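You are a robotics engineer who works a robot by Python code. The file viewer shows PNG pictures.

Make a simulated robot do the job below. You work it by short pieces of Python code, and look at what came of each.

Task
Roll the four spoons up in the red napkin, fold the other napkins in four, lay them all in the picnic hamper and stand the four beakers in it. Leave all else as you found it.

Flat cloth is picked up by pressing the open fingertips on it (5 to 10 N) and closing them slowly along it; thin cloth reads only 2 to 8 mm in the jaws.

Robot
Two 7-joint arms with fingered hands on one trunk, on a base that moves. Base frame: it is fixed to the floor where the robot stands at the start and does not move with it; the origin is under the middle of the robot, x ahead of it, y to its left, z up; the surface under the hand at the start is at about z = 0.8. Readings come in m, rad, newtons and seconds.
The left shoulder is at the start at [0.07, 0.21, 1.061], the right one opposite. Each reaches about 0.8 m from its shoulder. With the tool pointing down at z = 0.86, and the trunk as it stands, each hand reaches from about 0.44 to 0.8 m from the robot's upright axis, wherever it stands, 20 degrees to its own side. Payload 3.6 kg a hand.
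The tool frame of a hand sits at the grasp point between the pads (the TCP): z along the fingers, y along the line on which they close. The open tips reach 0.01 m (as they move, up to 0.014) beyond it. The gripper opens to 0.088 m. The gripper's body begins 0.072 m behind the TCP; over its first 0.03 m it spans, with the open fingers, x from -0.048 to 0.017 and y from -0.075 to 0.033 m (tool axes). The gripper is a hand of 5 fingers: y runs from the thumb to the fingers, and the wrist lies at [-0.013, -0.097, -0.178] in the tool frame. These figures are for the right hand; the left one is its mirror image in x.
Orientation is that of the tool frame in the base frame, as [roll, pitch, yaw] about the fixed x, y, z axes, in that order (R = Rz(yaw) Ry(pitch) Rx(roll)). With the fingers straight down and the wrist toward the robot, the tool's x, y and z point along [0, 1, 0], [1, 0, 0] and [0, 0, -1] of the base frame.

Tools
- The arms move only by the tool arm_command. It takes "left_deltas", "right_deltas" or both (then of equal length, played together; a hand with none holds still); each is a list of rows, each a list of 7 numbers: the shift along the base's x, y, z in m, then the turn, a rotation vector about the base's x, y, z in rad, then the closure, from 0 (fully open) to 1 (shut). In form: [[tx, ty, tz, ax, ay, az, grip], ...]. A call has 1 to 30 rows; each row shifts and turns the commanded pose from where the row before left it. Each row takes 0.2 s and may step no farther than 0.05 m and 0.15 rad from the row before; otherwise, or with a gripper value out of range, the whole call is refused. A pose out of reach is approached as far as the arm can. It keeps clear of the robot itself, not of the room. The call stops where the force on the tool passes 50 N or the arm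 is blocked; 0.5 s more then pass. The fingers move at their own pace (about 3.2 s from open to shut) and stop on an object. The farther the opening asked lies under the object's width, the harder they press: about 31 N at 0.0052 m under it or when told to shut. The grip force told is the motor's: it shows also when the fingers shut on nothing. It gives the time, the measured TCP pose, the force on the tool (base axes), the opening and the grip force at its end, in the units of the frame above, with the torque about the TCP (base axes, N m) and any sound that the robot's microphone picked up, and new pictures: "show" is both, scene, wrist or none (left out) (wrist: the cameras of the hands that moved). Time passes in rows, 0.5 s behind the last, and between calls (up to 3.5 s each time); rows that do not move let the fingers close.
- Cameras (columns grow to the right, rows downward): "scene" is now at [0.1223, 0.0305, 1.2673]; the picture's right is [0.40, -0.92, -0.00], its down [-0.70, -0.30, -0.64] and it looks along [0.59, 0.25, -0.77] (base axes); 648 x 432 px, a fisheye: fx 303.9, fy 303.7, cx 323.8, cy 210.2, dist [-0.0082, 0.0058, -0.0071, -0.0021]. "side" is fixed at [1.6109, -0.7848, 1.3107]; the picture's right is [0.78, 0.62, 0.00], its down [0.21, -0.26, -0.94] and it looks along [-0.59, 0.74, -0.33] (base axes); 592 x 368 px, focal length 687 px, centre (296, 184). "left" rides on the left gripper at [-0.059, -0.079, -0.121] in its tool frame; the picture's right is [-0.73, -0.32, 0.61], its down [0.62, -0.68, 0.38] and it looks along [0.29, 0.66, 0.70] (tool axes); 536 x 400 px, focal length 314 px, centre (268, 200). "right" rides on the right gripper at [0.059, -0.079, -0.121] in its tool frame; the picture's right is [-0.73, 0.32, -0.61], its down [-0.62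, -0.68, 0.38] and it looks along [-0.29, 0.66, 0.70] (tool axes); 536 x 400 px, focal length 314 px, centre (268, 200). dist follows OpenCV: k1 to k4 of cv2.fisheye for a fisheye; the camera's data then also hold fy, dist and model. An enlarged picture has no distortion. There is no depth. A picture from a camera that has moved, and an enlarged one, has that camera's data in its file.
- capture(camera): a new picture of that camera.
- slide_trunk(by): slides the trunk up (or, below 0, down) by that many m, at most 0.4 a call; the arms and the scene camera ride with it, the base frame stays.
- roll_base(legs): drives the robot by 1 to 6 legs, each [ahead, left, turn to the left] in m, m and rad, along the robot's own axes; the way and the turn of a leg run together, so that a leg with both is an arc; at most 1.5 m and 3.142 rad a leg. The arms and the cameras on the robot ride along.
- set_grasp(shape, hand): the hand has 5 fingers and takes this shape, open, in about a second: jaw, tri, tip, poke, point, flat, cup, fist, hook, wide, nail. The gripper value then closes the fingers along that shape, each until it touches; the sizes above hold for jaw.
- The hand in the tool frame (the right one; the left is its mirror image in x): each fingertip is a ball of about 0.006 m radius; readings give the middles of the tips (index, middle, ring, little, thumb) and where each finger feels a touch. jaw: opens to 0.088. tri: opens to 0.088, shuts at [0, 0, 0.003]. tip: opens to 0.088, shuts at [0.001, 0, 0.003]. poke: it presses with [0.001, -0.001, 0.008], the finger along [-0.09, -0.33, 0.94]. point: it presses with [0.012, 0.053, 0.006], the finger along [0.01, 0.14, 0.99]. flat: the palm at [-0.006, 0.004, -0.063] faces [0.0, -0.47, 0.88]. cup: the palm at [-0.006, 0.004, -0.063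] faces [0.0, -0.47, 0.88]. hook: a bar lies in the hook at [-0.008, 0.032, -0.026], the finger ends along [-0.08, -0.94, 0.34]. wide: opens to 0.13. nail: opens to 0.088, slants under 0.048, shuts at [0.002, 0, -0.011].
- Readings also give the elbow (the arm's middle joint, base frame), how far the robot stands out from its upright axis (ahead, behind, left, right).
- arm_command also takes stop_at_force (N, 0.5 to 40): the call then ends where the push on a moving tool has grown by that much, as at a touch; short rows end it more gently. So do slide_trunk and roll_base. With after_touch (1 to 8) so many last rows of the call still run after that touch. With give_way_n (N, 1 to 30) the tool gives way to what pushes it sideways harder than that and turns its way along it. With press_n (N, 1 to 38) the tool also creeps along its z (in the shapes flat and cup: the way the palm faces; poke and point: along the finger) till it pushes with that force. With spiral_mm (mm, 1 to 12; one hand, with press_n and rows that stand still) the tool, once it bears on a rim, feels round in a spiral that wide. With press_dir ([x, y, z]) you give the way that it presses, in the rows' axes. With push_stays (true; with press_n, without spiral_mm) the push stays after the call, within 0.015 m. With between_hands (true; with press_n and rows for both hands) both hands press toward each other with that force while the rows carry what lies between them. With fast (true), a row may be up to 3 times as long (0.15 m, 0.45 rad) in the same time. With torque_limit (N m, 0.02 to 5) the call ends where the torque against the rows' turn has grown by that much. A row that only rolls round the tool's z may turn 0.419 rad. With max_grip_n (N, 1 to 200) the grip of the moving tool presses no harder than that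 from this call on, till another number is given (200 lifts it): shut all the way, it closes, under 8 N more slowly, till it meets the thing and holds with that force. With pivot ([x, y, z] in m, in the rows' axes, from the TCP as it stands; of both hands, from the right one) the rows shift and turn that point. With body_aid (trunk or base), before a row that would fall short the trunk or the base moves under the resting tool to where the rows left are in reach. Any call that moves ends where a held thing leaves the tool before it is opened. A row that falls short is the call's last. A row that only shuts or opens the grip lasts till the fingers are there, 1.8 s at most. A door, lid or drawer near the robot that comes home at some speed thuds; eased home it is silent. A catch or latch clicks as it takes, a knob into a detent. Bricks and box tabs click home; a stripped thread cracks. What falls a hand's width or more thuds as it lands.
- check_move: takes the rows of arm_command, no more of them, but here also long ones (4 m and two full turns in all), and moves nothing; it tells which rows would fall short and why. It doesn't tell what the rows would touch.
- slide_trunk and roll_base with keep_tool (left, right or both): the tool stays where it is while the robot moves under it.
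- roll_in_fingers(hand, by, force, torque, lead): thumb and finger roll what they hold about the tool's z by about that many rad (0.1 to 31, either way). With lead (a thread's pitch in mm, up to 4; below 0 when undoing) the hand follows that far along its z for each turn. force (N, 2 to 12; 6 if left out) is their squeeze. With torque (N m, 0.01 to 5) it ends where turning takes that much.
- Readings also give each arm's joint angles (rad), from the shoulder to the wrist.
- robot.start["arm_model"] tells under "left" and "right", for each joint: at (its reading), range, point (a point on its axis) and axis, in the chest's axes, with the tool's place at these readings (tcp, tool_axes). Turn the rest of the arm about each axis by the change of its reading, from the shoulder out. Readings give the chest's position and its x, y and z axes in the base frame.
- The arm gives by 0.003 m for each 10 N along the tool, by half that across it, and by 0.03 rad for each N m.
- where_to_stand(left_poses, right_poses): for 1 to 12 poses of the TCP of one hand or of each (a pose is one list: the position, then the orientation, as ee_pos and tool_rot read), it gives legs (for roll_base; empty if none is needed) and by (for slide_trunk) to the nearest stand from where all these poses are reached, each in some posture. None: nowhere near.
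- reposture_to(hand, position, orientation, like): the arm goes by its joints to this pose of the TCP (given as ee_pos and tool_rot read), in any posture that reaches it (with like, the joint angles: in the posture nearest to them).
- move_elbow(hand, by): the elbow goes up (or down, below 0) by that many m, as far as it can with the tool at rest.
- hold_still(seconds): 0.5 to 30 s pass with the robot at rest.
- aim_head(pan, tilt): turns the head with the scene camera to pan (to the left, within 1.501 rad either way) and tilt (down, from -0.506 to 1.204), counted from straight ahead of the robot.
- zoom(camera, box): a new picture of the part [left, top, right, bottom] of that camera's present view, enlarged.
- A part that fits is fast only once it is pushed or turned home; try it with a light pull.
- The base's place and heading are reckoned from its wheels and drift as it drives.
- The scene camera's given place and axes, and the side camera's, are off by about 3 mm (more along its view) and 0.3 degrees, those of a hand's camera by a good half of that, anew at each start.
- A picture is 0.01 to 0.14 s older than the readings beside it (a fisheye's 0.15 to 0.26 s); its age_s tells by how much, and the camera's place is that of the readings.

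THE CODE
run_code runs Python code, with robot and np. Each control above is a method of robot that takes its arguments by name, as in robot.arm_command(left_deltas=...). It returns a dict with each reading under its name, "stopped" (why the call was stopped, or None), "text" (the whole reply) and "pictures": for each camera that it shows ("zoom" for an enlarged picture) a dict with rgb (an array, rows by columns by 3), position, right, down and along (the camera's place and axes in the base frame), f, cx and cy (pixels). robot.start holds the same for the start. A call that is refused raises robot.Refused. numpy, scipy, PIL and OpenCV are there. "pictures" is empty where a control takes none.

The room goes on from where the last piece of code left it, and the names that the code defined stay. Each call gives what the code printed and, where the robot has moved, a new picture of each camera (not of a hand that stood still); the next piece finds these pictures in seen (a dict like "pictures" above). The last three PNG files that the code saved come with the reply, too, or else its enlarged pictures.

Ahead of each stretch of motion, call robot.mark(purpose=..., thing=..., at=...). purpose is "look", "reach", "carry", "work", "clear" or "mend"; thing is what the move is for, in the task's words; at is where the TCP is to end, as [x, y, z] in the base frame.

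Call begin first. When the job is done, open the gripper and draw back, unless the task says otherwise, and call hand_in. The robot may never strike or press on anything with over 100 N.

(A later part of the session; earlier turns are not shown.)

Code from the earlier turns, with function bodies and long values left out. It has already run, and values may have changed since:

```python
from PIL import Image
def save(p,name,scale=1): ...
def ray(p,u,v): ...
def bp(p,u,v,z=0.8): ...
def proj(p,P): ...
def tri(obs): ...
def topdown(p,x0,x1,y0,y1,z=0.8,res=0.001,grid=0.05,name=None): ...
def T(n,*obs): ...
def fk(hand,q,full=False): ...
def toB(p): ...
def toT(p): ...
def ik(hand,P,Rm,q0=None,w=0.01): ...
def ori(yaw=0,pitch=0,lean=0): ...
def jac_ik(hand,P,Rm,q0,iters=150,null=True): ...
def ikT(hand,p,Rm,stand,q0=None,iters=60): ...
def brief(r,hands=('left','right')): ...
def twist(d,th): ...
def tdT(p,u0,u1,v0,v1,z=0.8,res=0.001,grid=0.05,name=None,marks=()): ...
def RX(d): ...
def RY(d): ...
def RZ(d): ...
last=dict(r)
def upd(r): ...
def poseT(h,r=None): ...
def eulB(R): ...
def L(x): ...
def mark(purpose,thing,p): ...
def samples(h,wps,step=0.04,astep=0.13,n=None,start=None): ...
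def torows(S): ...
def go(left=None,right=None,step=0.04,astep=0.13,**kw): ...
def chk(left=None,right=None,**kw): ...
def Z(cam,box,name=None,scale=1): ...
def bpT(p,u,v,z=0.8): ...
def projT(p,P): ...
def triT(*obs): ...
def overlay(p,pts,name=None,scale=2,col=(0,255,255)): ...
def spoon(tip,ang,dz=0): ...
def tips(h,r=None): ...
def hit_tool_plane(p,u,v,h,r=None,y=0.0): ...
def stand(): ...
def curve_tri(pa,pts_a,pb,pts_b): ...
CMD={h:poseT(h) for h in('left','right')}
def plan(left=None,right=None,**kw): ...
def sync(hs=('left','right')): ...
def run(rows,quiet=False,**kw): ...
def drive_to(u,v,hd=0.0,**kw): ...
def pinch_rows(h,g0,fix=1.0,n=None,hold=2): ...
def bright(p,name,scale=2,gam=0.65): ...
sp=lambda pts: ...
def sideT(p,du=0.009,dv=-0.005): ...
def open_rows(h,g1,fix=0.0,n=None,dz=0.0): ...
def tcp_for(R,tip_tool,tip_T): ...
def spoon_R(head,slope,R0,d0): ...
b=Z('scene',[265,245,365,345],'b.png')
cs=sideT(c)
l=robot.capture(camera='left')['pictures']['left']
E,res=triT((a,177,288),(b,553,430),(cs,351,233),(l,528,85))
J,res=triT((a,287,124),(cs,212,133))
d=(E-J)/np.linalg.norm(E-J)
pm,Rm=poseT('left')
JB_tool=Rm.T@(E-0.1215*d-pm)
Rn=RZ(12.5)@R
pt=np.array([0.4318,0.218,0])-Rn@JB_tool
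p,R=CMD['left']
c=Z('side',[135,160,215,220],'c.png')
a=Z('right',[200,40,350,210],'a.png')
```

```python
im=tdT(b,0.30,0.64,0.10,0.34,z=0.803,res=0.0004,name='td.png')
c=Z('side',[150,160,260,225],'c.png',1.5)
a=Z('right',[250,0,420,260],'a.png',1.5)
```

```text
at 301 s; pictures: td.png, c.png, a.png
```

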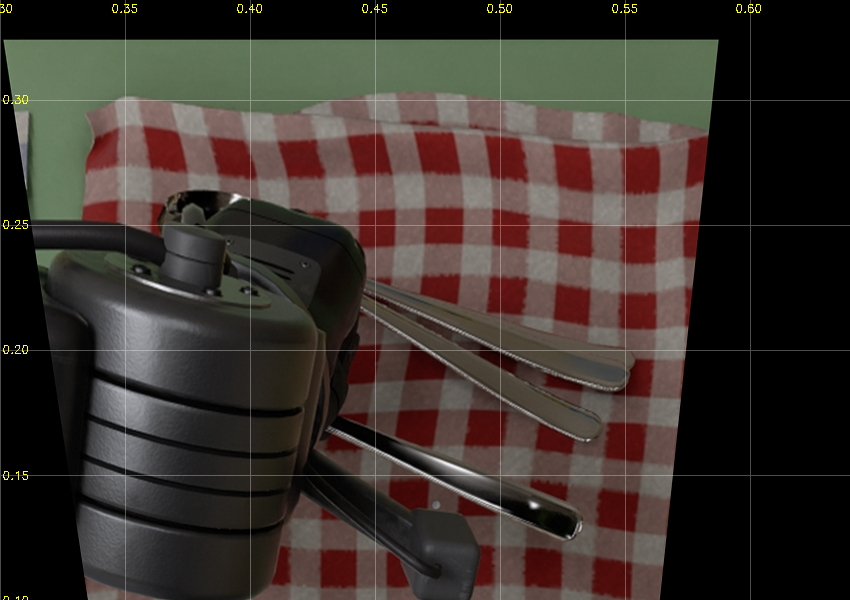

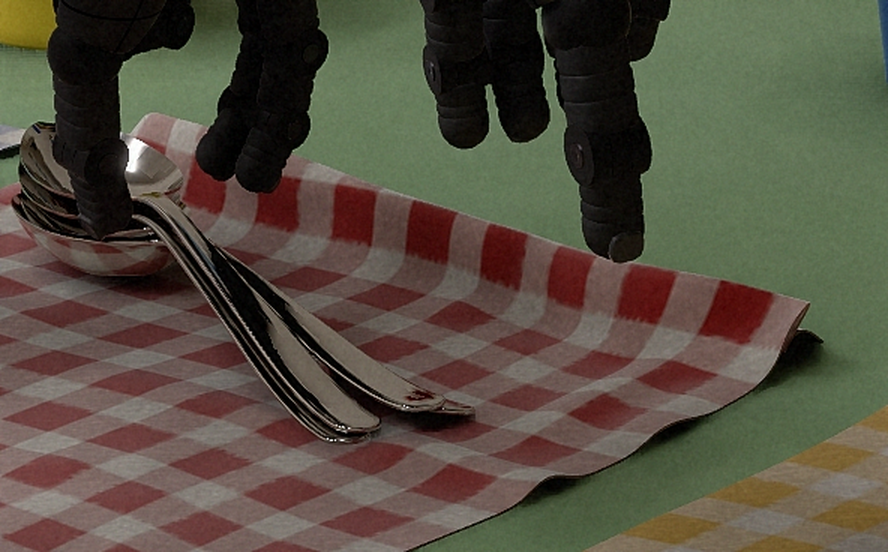

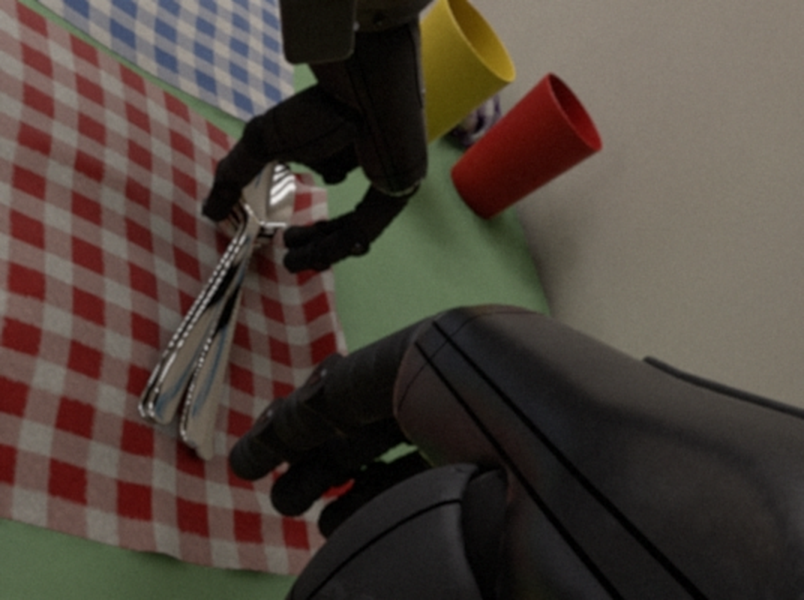

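```python
ql=np.array(last['left_joint angles']); qr=np.array(last['right_joint angles'])
for yaw in (-5,-15):
  for pit in (0,-12,-25):
    print('L',yaw,pit,ikT('left',[0.385,0.283,0.818],ori(yaw,pit),stand(),ql)[1:4], ikT('left',[0.385,0.228,0.842],ori(yaw,pit+35),stand(),ql)[1:4])
for yaw in (10,0,-10):
    print('R',yaw,ikT('right',[0.565,0.272,0.816],ori(yaw,0),stand(),qr)[1:4],ikT('right',[0.54,0.15,0.82],ori(yaw,30),stand(),qr)[1:4])
cs=sideT(c)
print('apex left',triT((a,308/1.5,174/1.5),(cs,150/1.5,114/1.5)))
print('apex right end',bpT(cs,810/1.5,302/1.5,0.822),bpT(cs,810/1.5,302/1.5,0.818))
```

```text
L -5 0 (np.float64(0.0), np.float64(0.0), np.float64(0.5)) (np.float64(0.0), np.float64(0.0), np.float64(0.31))
L -5 -12 (np.float64(0.0), np.float64(0.0), np.float64(0.52)) (np.float64(0.0), np.float64(0.0), np.float64(0.21))
L -5 -25 (np.float64(0.0), np.float64(0.0), np.float64(0.46)) (np.float64(0.0), np.float64(0.0), np.float64(0.29))
L -15 0 (np.float64(0.0), np.float64(0.0), np.float64(0.63)) (np.float64(0.0), np.float64(0.0), np.float64(0.43))
L -15 -12 (np.float64(0.0), np.float64(0.0), np.float64(0.58)) (np.float64(0.0), np.float64(0.0), np.float64(0.43))
L -15 -25 (np.float64(0.0), np.float64(0.0), np.float64(0.47)) (np.float64(0.0), np.float64(0.0), np.float64(0.46))
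R 10 (np.float64(0.0), np.float64(0.0), np.float64(0.49)) (np.float64(0.0), np.float64(0.0), np.float64(0.43))
R 0 (np.float64(0.0), np.float64(0.0), np.float64(0.38)) (np.float64(0.0), np.float64(0.0), np.float64(0.42))
R -10 (np.float64(0.0), np.float64(0.0), np.float64(0.31)) (np.float64(0.0), np.float64(0.0), np.float64(0.44))
apex left (array([0.3978, 0.2501, 0.8415]), array([0.0044, 0.0044]))
apex right end [0.6077 0.2701 0.822 ] [0.6011 0.2787 0.818 ]
at 301 s; pictures: none, as the robot has not moved
```

```python
pl,Rl=CMD['left']; pr,Rr=CMD['right']
PL=np.array([0.385,0.284,0.818]); RL=ori(-10,-14); PR=np.array([0.568,0.271,0.8155]); RR=ori(4,0)
mark('reach','red napkin',PL)
r=go(left=[(pl+[0,0.005,0.025],None,0.6,3),(PL+[0,0,0.04],RL,0.66,7)],right=[(pr+[-0.02,0.05,0],ori(42),0.35,3),(PR+[0,0,0.035],RR,0.62,7)],max_grip_n=8)
c=Z('side',[140,150,260,225],'c.png',1.5)
bright(robot.capture(camera='left')['pictures']['left'],'l.png',1.5); bright(robot.capture(camera='right')['pictures']['right'],'a.png',1.5)
```

```text
t 304.0 stopped None base [0.6412, -0.3932, 1.667] chest z 1.2118
  left T [0.3845 0.284  0.8588] F [1.1, -0.5, 0.1] w 0.0278 g 0.0 q [1.484, 0.443, -1.948, 1.447, 1.152, -0.909, 1.052] elb [0.15 0.07 1.18]
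  right T [0.5678 0.2707 0.8511] F [-0.2, 0.2, -0.8] w 0.0332 g 0.1 q [1.159, 0.613, -1.604, 1.7, 0.56, -1.098, 1.293] elb [0.83 0.03 1.1 ]
  > left joints allow a turn about the tool's z of: [1.396, -1.396]
  > right joints allow a turn about the tool's z of: [1.047, -0.698]
at 304 s; pictures: scene, right, left, side, c.png, l.png, a.png
```

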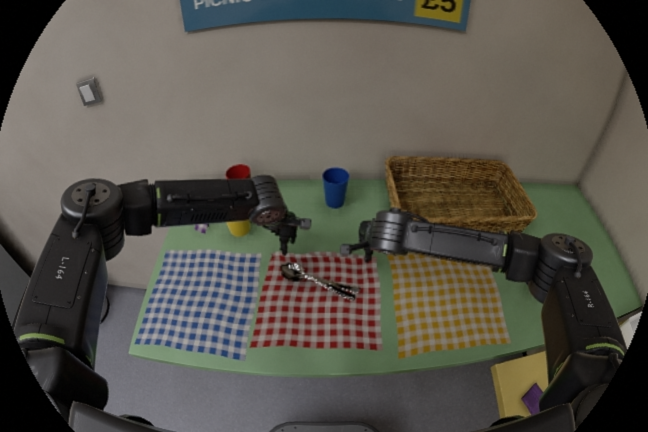

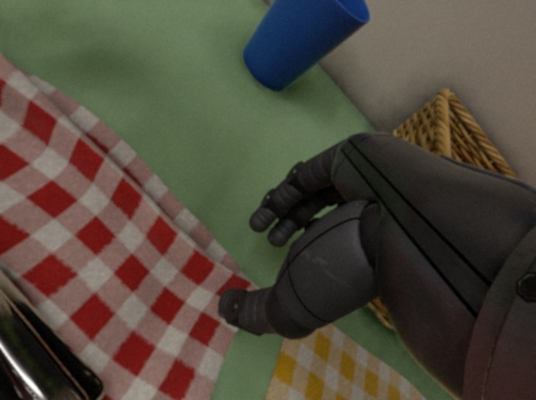

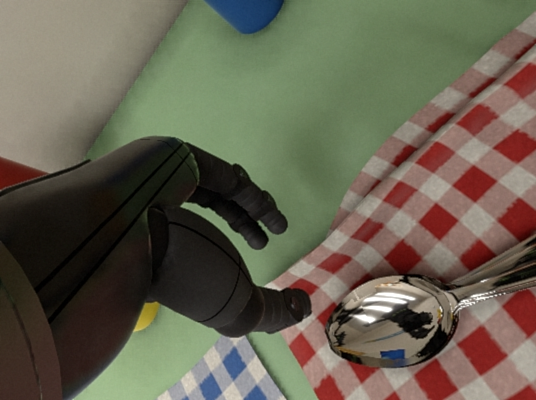

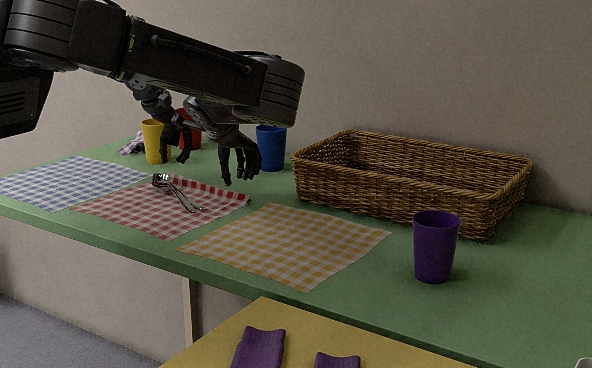

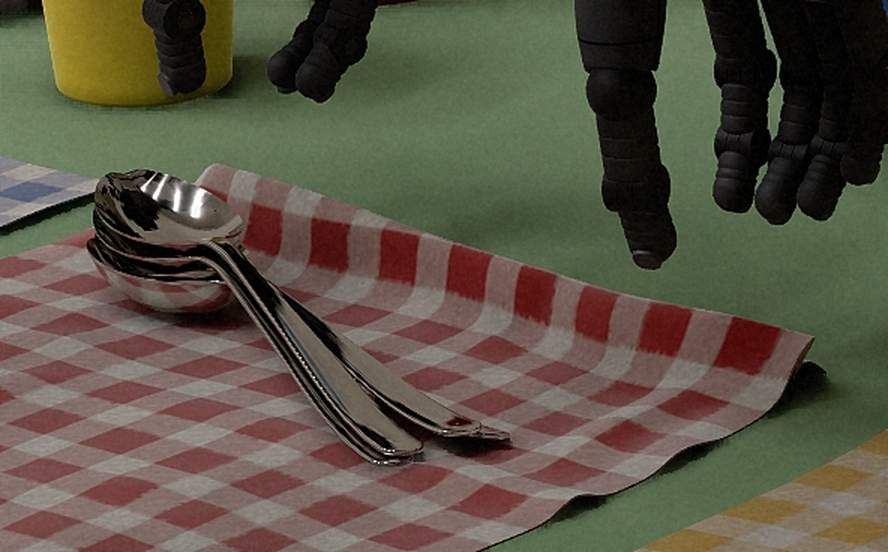

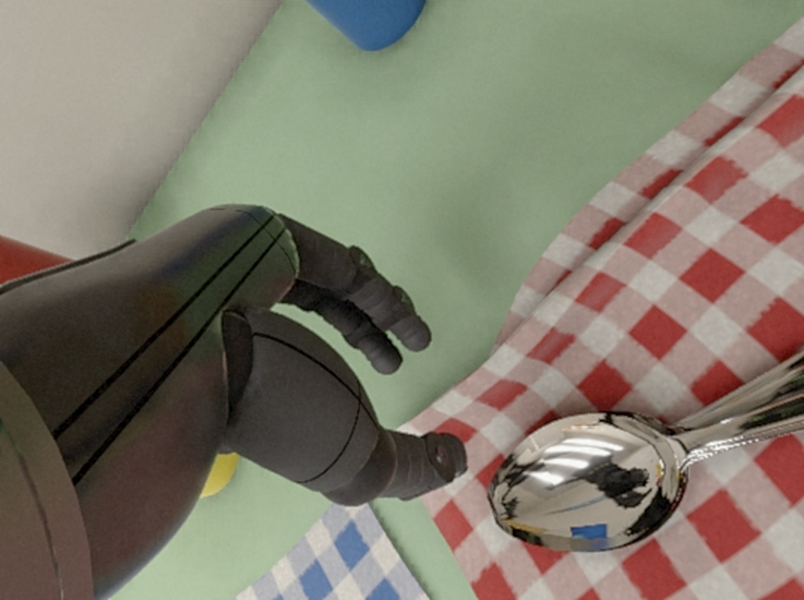

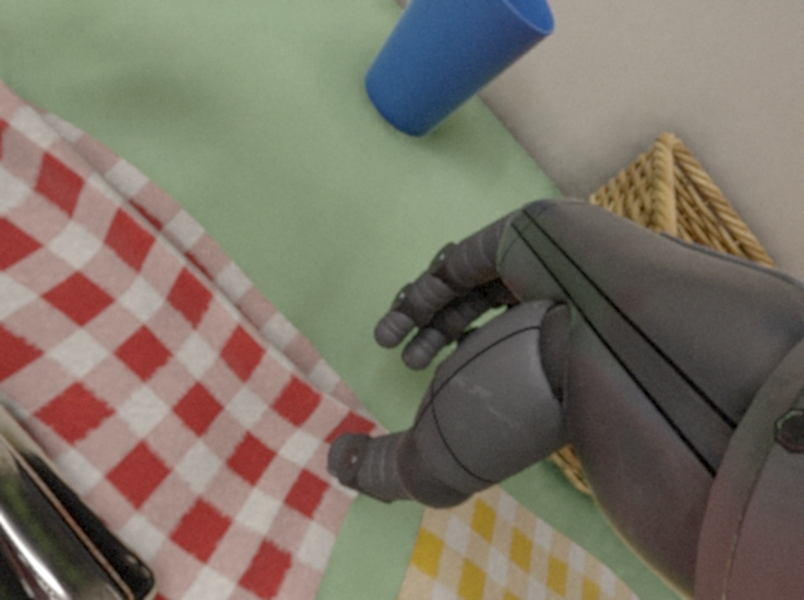

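```python
b=Z('scene',[255,235,385,325],'b.png',1.4)
l=robot.capture(camera='left')['pictures']['left']; a=robot.capture(camera='right')['pictures']['right']
for z in (0.812,0.82):
    t1=tdT(b,0.32,0.62,0.20,0.32,z=z,res=0.0004); t2=tdT(l,0.32,0.62,0.20,0.32,z=z,res=0.0004); t3=tdT(a,0.32,0.62,0.20,0.32,z=z,res=0.0004)
    Image.fromarray(np.vstack([t1,t2,t3])).save('td%d.png'%int(z*1000))
```

```text
at 304 s; pictures: b.png, td812.png, td820.png
```

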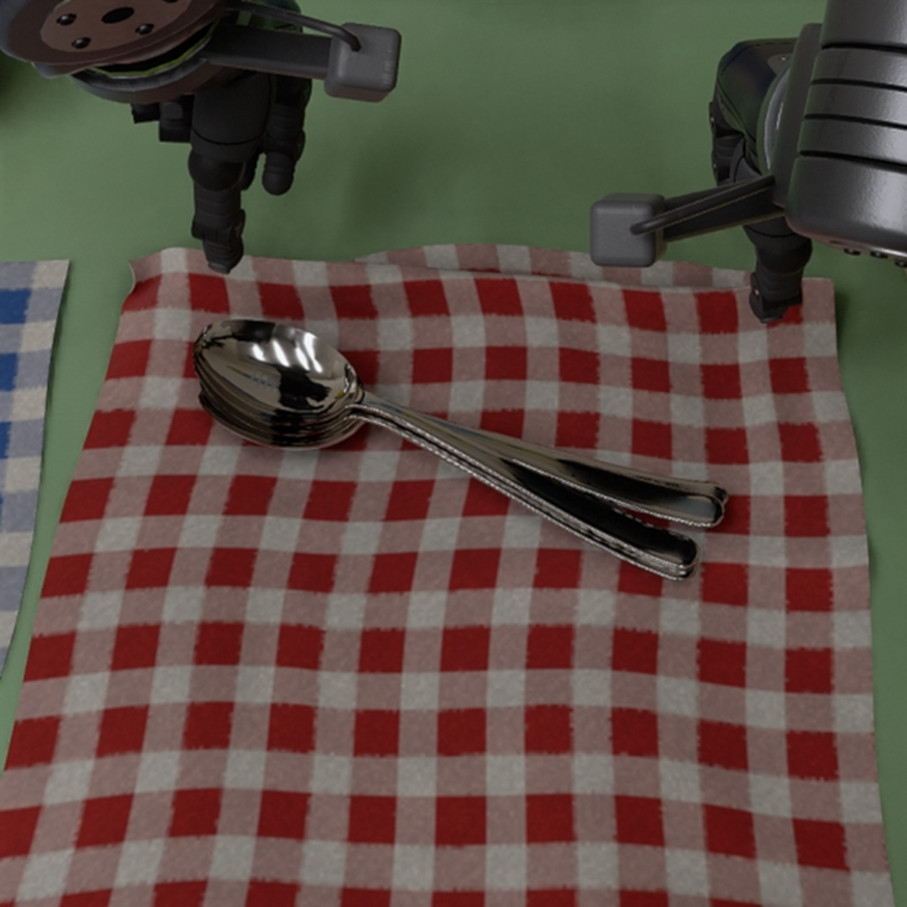

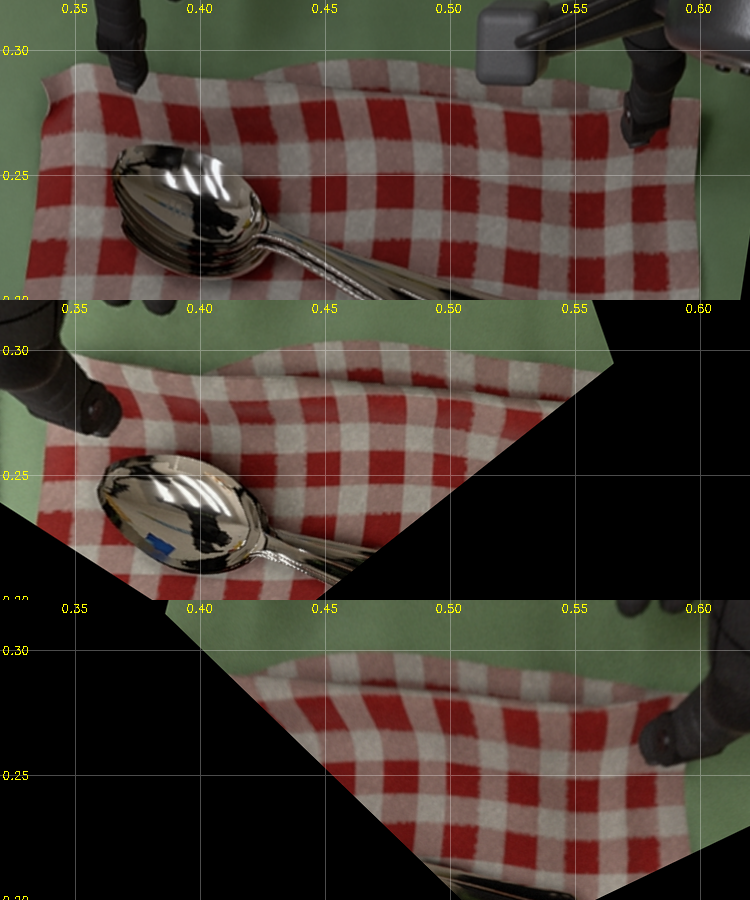

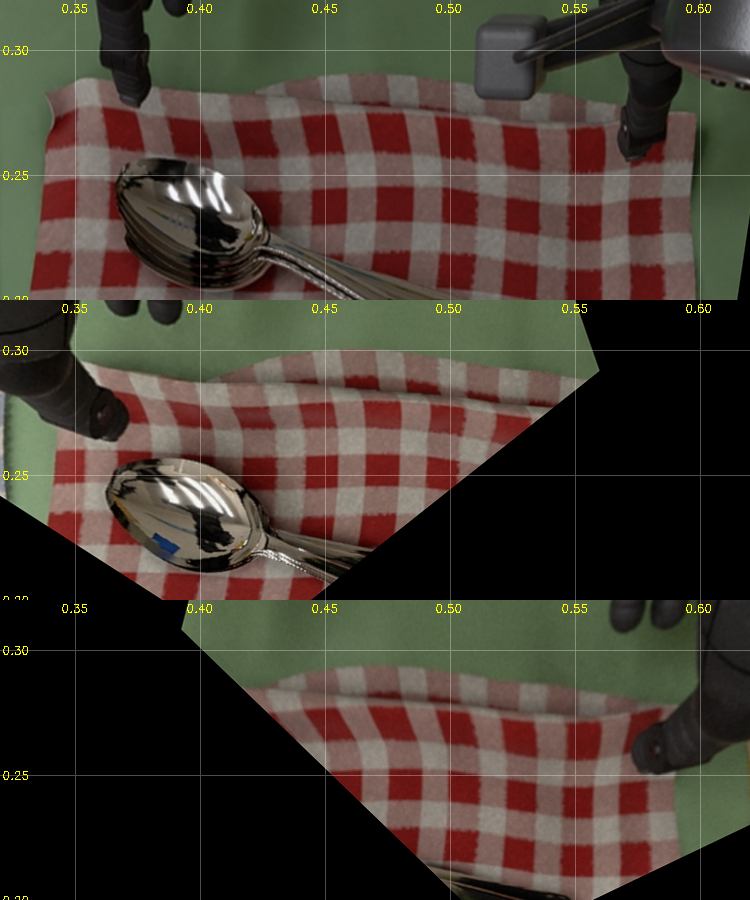

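```python
PL=np.array([0.385,0.2905,0.8128]); RL=ori(-8,-8); PR=np.array([0.568,0.2765,0.8122]); RR=ori(4,0)
mark('reach','red napkin',PL)
r=go(left=[(PL+[0,0,0.012],RL,0.7,4),(PL,RL,0.7,2),(PL+[0,-0.002,-0.0006],None,1.0,6),(None,None,1.0,3)],
     right=[(PR+[0,0,0.012],RR,0.66,4),(PR,RR,0.66,2),(PR+[0,-0.001,-0.0003],None,1.0,6),(None,None,1.0,3)],max_grip_n=8)
c=Z('side',[140,150,260,225],'c.png',1.5)
```

```text
t 309.4 stopped None base [0.6412, -0.3932, 1.667] chest z 1.211
  left T [0.3842 0.2889 0.8127] F [0.5, -1.1, 0.3] w 0.0046 g 8.3 q [1.393, 0.426, -1.99, 1.419, 0.911, -0.815, 1.251] elb [0.16 0.07 1.15]
  right T [0.568  0.2762 0.8126] F [-0.2, 0.4, -0.4] w 0.0043 g 8.1 q [1.094, 0.572, -1.613, 1.592, 0.503, -1.019, 1.297] elb [0.82 0.03 1.08]
  > left joints allow a turn about the tool's z of: [0.349, -1.396]
  > right joints allow a turn about the tool's z of: [1.745, -0.698]
at 310 s; pictures: scene, right, left, side, c.png
```

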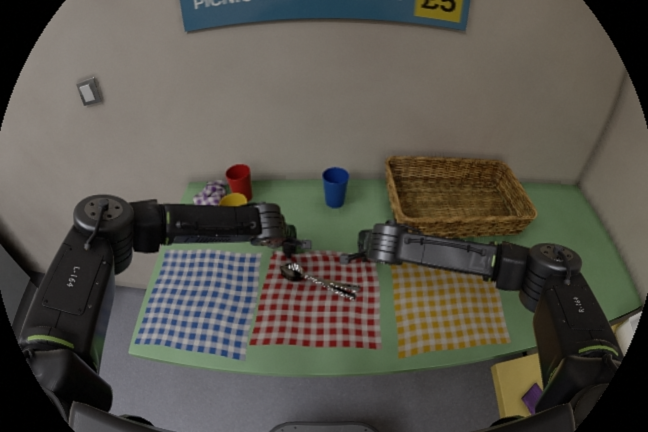

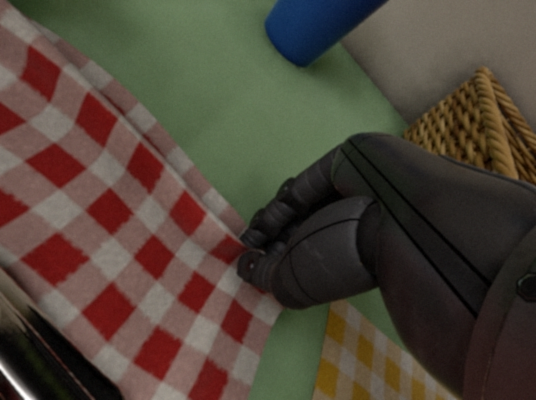

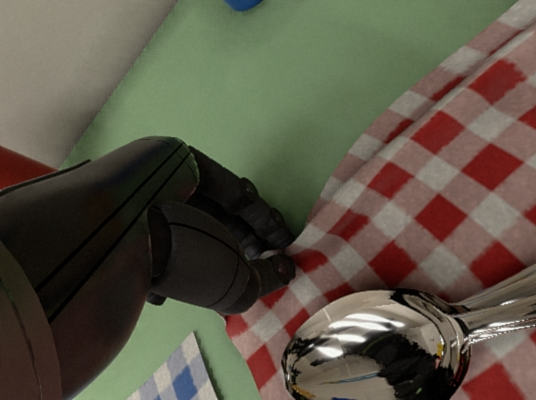

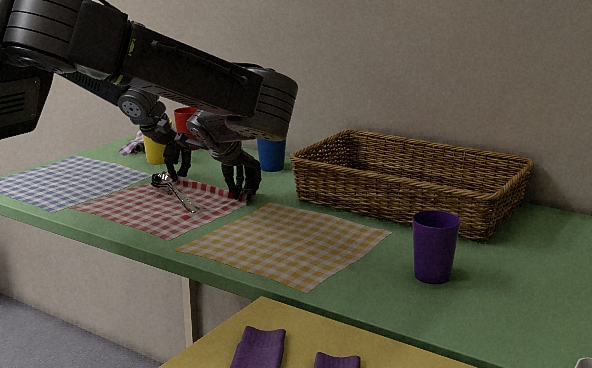

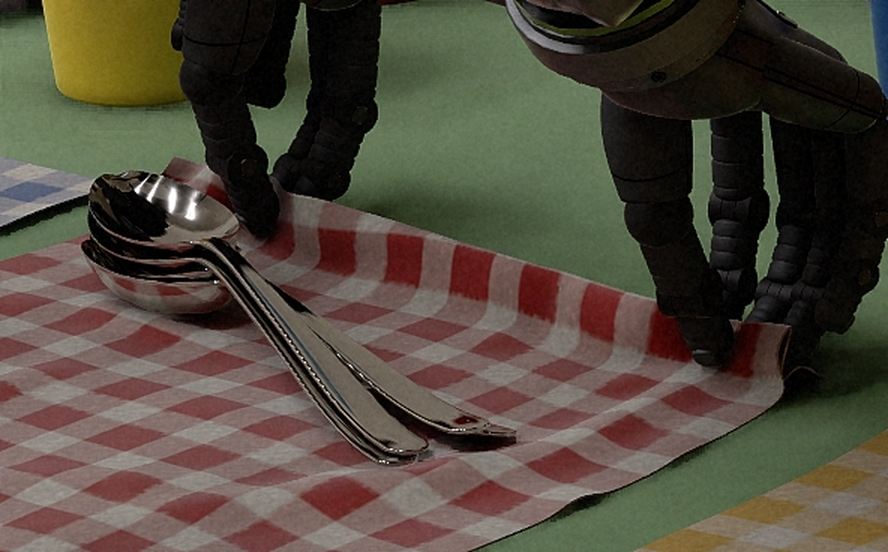

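```python
WL=[([0.386,0.279,0.834],ori(-10,0),1.0,3),([0.387,0.263,0.851],ori(-13,8),1.0,3),([0.388,0.243,0.852],ori(-16,17),1.0,3),([0.388,0.228,0.843],ori(-18,25),1.0,3)]
WR=[([0.564,0.256,0.848],ori(0,5),1.0,3),([0.555,0.214,0.866],ori(-4,13),1.0,3),([0.547,0.175,0.850],ori(-8,22),1.0,3),([0.543,0.153,0.824],ori(-10,30),1.0,3)]
mark('work','red napkin',WL[-1][0])
r=go(left=WL,right=WR)
c=Z('side',[110,140,240,225],'c.png',1.5)
b=Z('scene',[250,235,390,355],'b.png',1.3)
```

```text
t 314.1 stopped None base [0.6412, -0.3932, 1.667] chest z 1.2113
  left T [0.3877 0.2281 0.843 ] F [1.7, 1.3, 1.9] w 0.0046 g 7.7 q [1.171, 0.714, -1.944, 1.929, -0.255, -0.962, 1.801] elb [0.08 0.01 1.1 ]
  right T [0.5429 0.153  0.8246] F [-1.7, -0.3, 0.2] w 0.0016 g 7.5 q [-0.113, 0.232, -0.744, 1.99, -0.913, -1.101, 1.134] elb [ 0.73 -0.23  0.91]
  > left joints allow a turn about the tool's z of: [5.585, -0.524]
  > right joints allow a turn about the tool's z of: [0.698, -4.538]
at 314 s; pictures: scene, right, left, side, c.png, b.png
```

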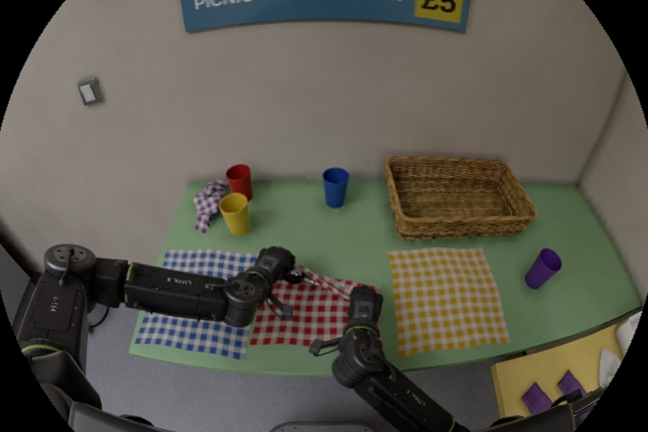

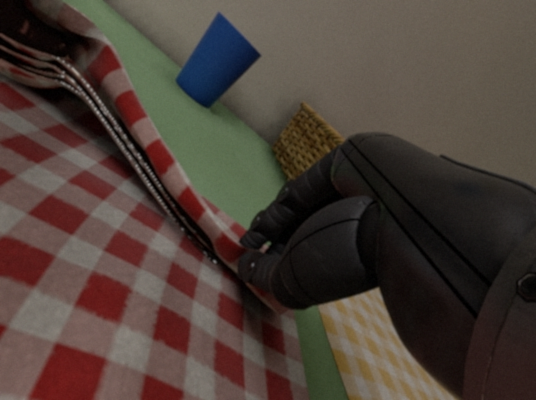

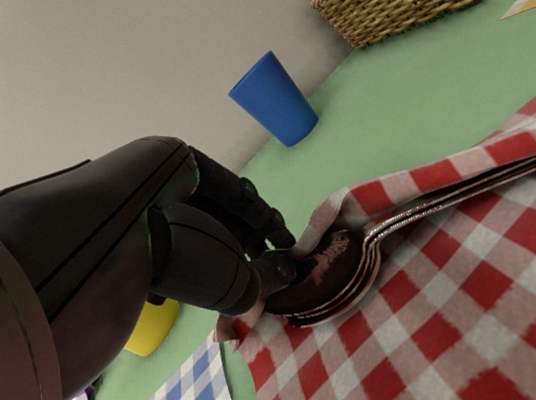

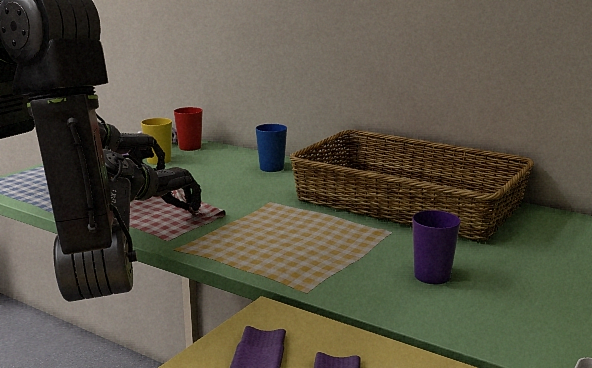

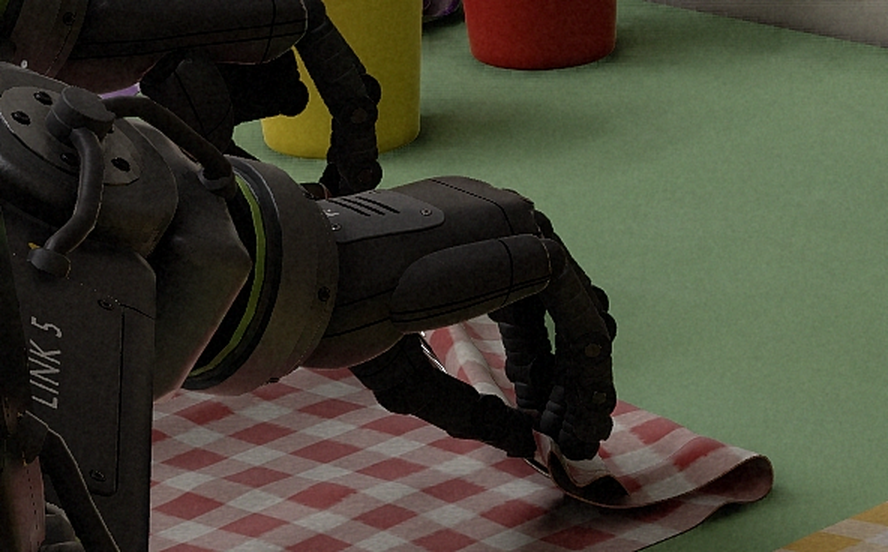

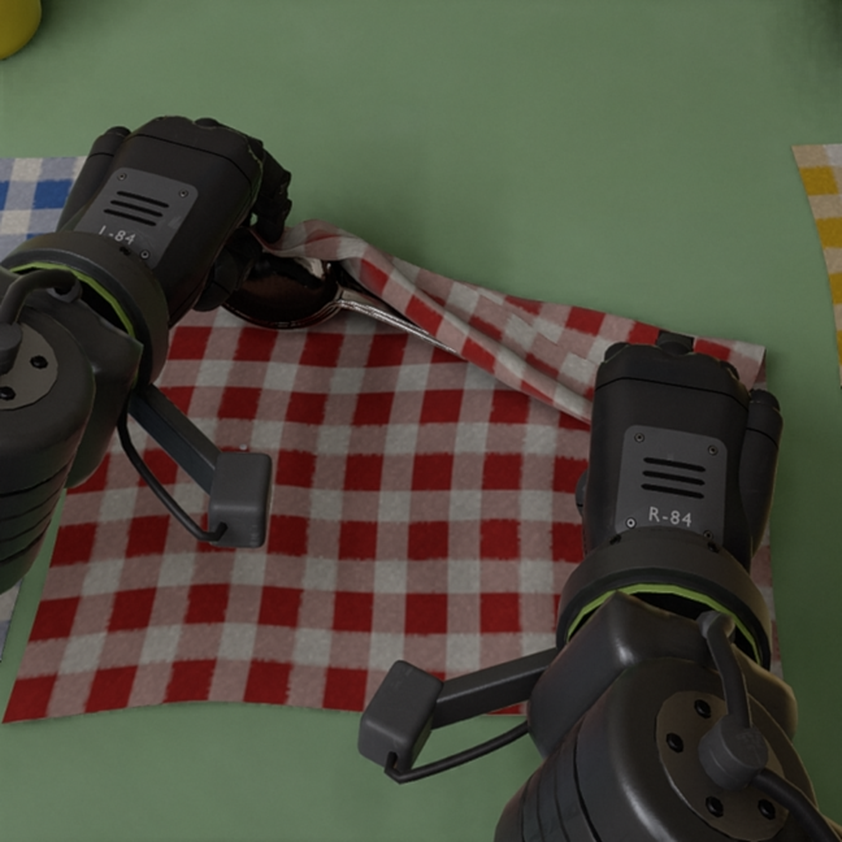

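```python
l2=Z('left',[200,150,460,370],'l2.png'); bright(l2,'l2.png',1.6,0.6)
a2=Z('right',[0,0,330,330],'a2.png'); bright(a2,'a2.png',1.6,0.6)
im=tdT(b,0.29,0.64,0.02,0.30,z=0.803,res=0.0004,name='td.png')
```

```text
at 314 s; pictures: l2.png, a2.png, td.png
```

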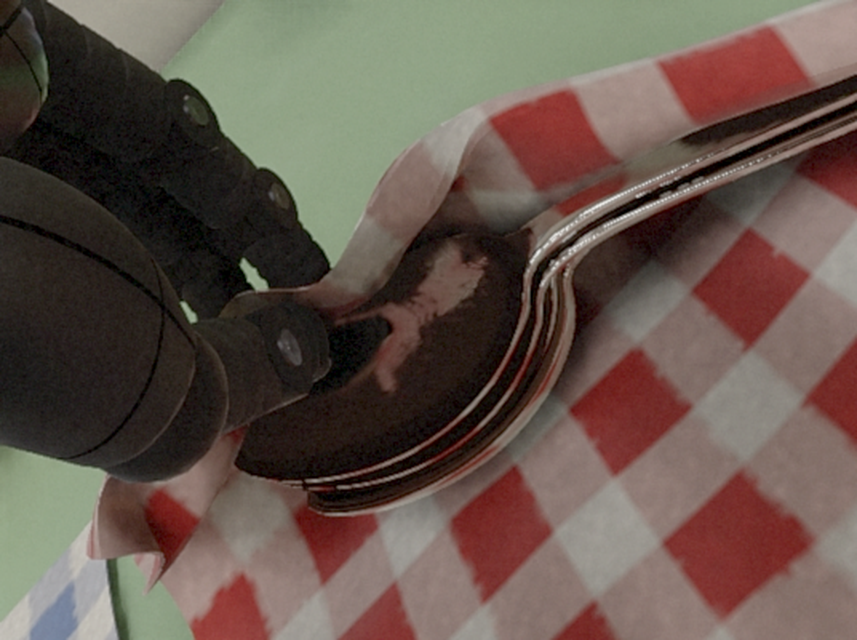

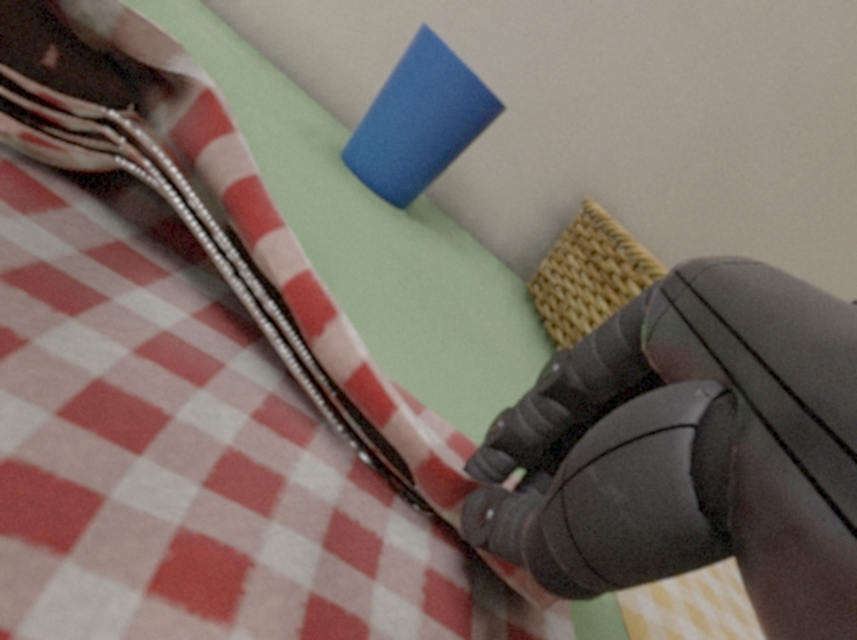

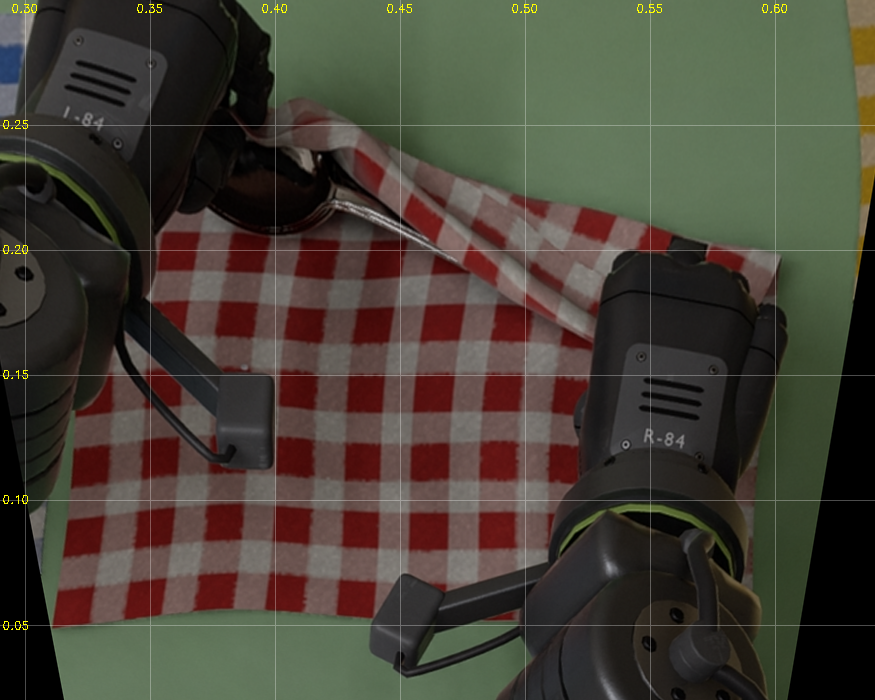

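```python
WL=[([0.389,0.217,0.839],ori(-20,25),1.0,4)]
WR=[([0.540,0.144,0.817],ori(-10,28),1.0,4)]
mark('work','red napkin',WL[-1][0])
r=go(left=WL,right=WR)
l2=Z('left',[200,150,460,370],'l2.png'); bright(l2,'l2.png',1.6,0.6)
a2=Z('right',[0,0,330,330],'a2.png'); bright(a2,'a2.png',1.6,0.6)
b=Z('scene',[250,235,390,355],'b.png',1.3)
```

```text
t 315.4 stopped None base [0.6412, -0.3932, 1.667] chest z 1.2113
  left T [0.3891 0.2169 0.8391] F [1.4, 1.7, 2.1] w 0.0046 g 7.7 q [1.157, 0.731, -1.951, 1.95, -0.288, -0.939, 1.799] elb [0.07 0.   1.1 ]
  right T [0.54   0.1444 0.8173] F [-1.3, -0.2, -0.1] w 0.0016 g 8.2 q [-0.127, 0.225, -0.745, 1.993, -0.89, -1.115, 1.119] elb [ 0.73 -0.23  0.91]
  > left joints allow a turn about the tool's z of: [5.585, -0.524]
  > right joints allow a turn about the tool's z of: [0.698, -4.712]
at 315 s; pictures: scene, right, left, side, l2.png, a2.png, b.png
```

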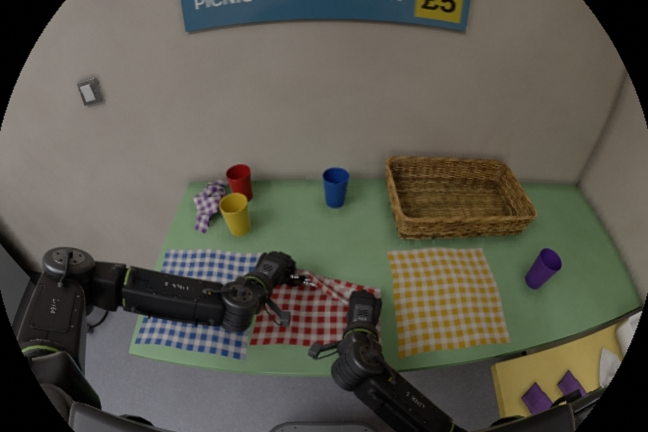

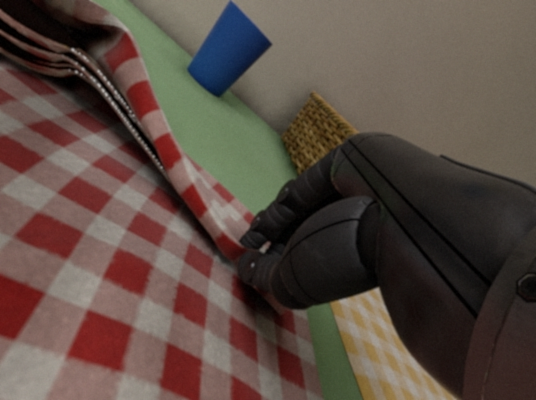

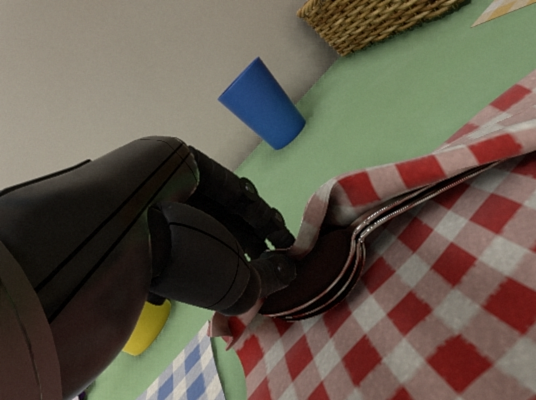

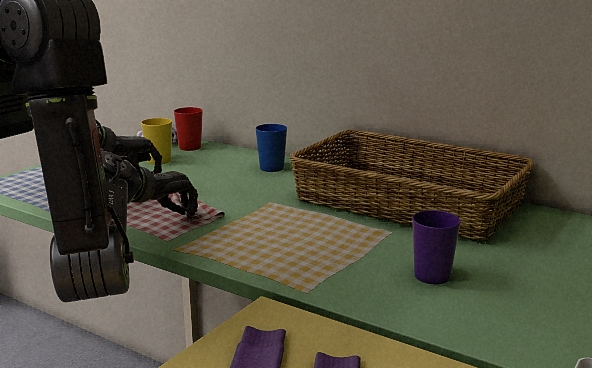

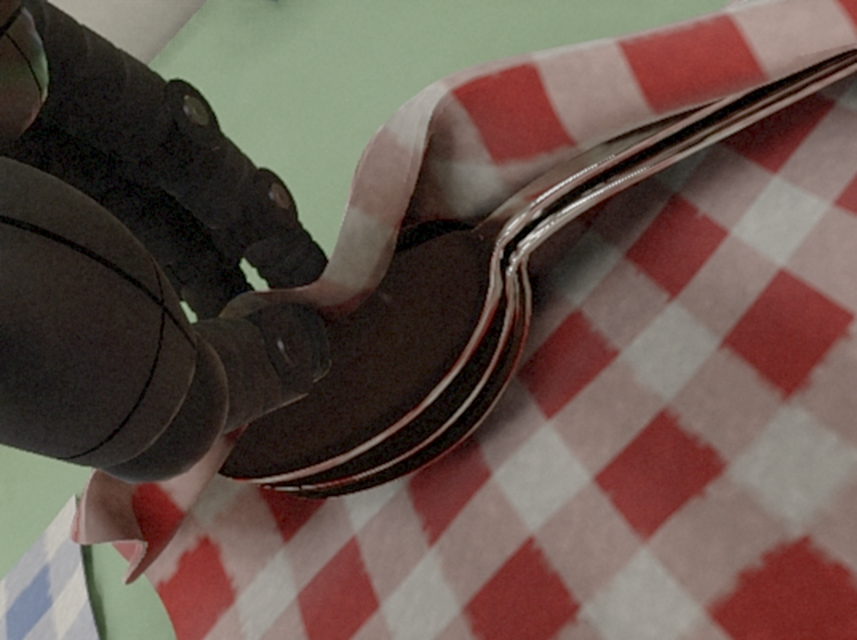

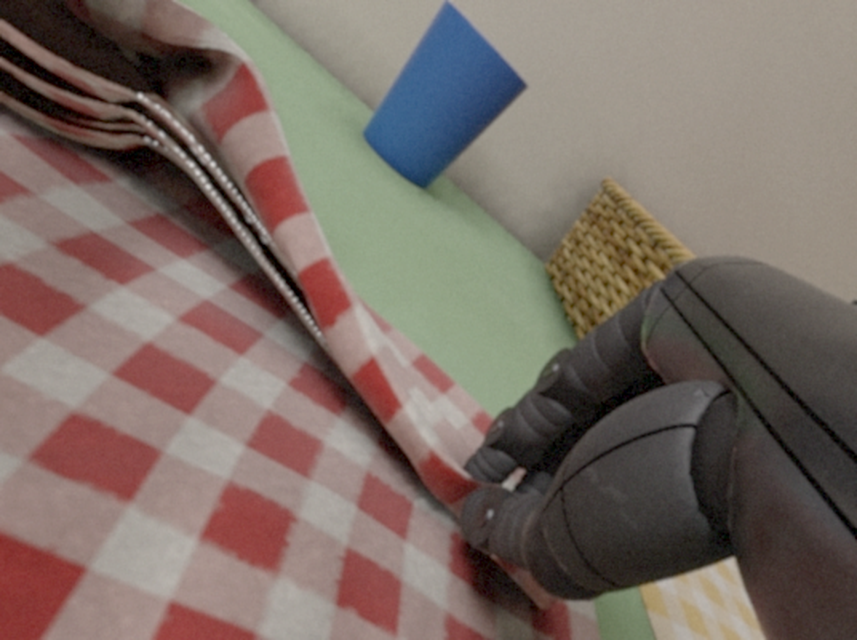

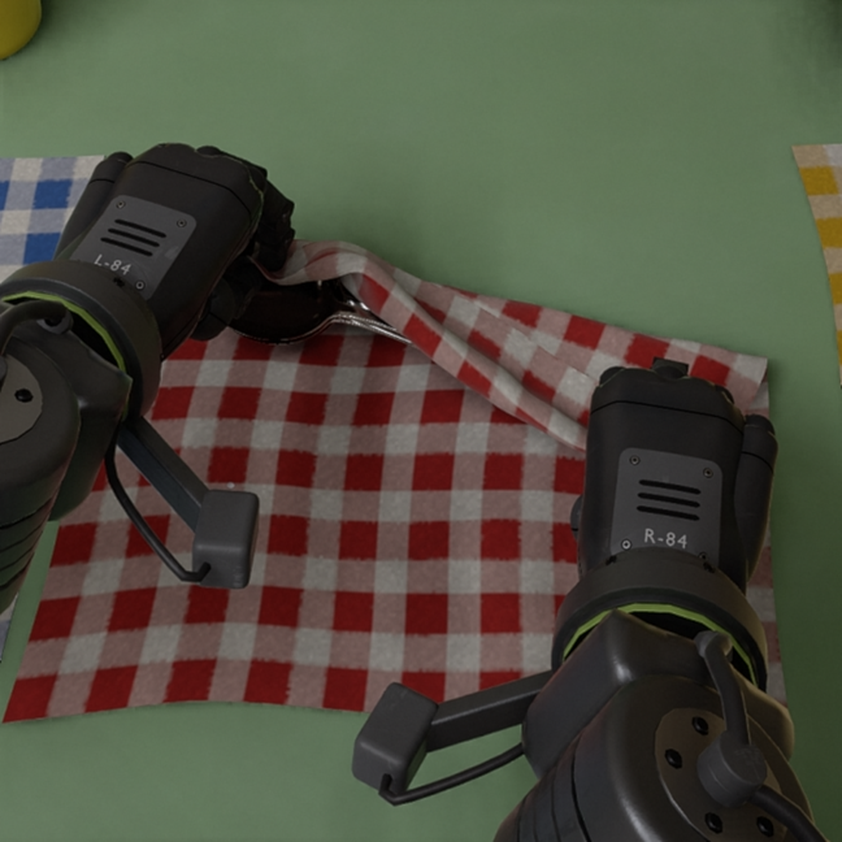

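```python
ql=np.array(last['left_joint angles']); qr=np.array(last['right_joint angles'])
def oriL(lean,pit=0,yaw=-90): return RX(lean)@ori(yaw,pit)
def oriR(lean,pit=0,yaw=90): return RX(lean)@ori(yaw,pit)
for lean in (0,15,25,35):
    print('start',lean,ikT('left',[0.3585,0.066,0.81],oriL(lean,2),stand(),ql)[1:],ikT('right',[0.5475,0.06,0.81],oriR(lean,2),stand(),qr)[1:])
for lean in (0,-10,-20,-30):
  for pit in (0,20):
    print('end',lean,pit,ikT('left',[0.41,0.28,0.85],oriL(lean,pit,-100),stand(),ql)[1:4],ikT('right',[0.525,0.245,0.84],oriR(lean,pit,75),stand(),qr)[1:4])
```

```text
start 0 (np.float64(0.0), np.float64(0.0), np.float64(0.44), array([ 0.0345, -0.0128,  1.153 ])) (np.float64(0.0), np.float64(0.0), np.float64(0.49), array([ 0.9001, -0.0492,  1.0767]))
start 15 (np.float64(0.0), np.float64(0.0), np.float64(0.34), array([ 0.0257, -0.0225,  1.1542])) (np.float64(0.0), np.float64(0.0), np.float64(0.36), array([ 0.9115, -0.0721,  1.0696]))
start 25 (np.float64(0.0), np.float64(0.0), np.float64(0.32), array([ 0.012 , -0.052 ,  1.1259])) (np.float64(0.0), np.float64(0.0), np.float64(0.3), array([ 0.9158, -0.0914,  1.0591]))
start 35 (np.float64(0.0), np.float64(0.0), np.float64(0.29), array([ 0.0065, -0.0735,  1.1056])) (np.float64(0.0), np.float64(0.0), np.float64(0.28), array([ 0.9174, -0.1143,  1.0453]))
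end 0 0 (np.float64(0.0), np.float64(0.0), np.float64(0.46)) (np.float64(0.0), np.float64(0.0), np.float64(0.58))
end 0 20 (np.float64(0.0), np.float64(0.0), np.float64(0.26)) (np.float64(0.0), np.float64(0.0), np.float64(0.41))
end -10 0 (np.float64(0.0), np.float64(0.0), np.float64(0.17)) (np.float64(0.0), np.float64(0.0), np.float64(0.47))
end -10 20 (np.float64(0.0028), np.float64(0.018), np.float64(0.0)) (np.float64(0.0), np.float64(0.0), np.float64(0.66))
end -20 0 (np.float64(0.0099), np.float64(0.064), np.float64(0.0)) (np.float64(0.0), np.float64(0.0), np.float64(0.36))
end -20 20 (np.float64(0.0119), np.float64(0.096), np.float64(0.0)) (np.float64(0.0), np.float64(0.0), np.float64(0.49))
end -30 0 (np.float64(0.0198), np.float64(0.173), np.float64(0.0)) (np.float64(0.0), np.float64(0.0), np.float64(0.19))
end -30 20 (np.float64(0.0188), np.float64(0.181), np.float64(0.0)) (np.float64(0.0), np.float64(0.0), np.float64(0.34))
at 315 s; pictures: none, as the robot has not moved
```

```python
pl,Rl=CMD['left']; pr,Rr=CMD['right']
mark('clear','red napkin',pl+[0,0,0.03])
yl=Rl[:,1]; yr=Rr[:,1]
r=go(left=[(pl+0.009*yl,None,0.8,4),(pl+0.010*yl+[0,-0.012,0.010],None,0.68,2),(pl+[0,-0.02,0.04],ori(-28,18),0.55,2)],
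     right=[(pr+0.009*yr,None,0.8,4),(pr+0.010*yr+[0,-0.012,0.008],None,0.68,2),(pr+[0.005,-0.02,0.04],ori(2,20),0.55,2)],quiet=True)
HL=np.array([0.356,0.068,0.845]); HR=np.array([0.550,0.062,0.845])
mark('reach','red napkin',HL-[0,0,0.035])
r=go(left=[(HL+[0,0.03,0.025],oriL(18,6,-72),0.3,8),(HL,oriL(20,2),0.17,4)],right=[(HR+[0.01,0.02,0.022],oriR(18,6,64),0.3,8),(HR,oriR(20,2),0.17,4)])
b=Z('scene',[240,235,400,365],'b.png',1.3)
c=Z('side',[60,140,240,250],'c.png',1.5)
```

```text
t 320.6 stopped None base [0.6412, -0.3932, 1.667] chest z 1.2125
  left T [0.356  0.0675 0.8457] F [1.0, 2.9, 3.6] w 0.071 g 0.1 q [1.583, 0.93, -2.402, 2.262, 0.199, -0.337, 0.48] elb [ 0.02 -0.02  1.19]
  right T [0.5511 0.0618 0.8453] F [-0.8, -0.4, -0.3] w 0.0751 g 0.1 q [0.593, 0.988, -1.272, 2.276, 0.763, -0.74, -0.419] elb [ 0.92 -0.1   1.06]
  > left joints allow a turn about the tool's z of: [0.175, -1.396]
  > right joints allow a turn about the tool's z of: [2.443, -3.491]
at 321 s; pictures: scene, right, left, side, b.png, c.png
```

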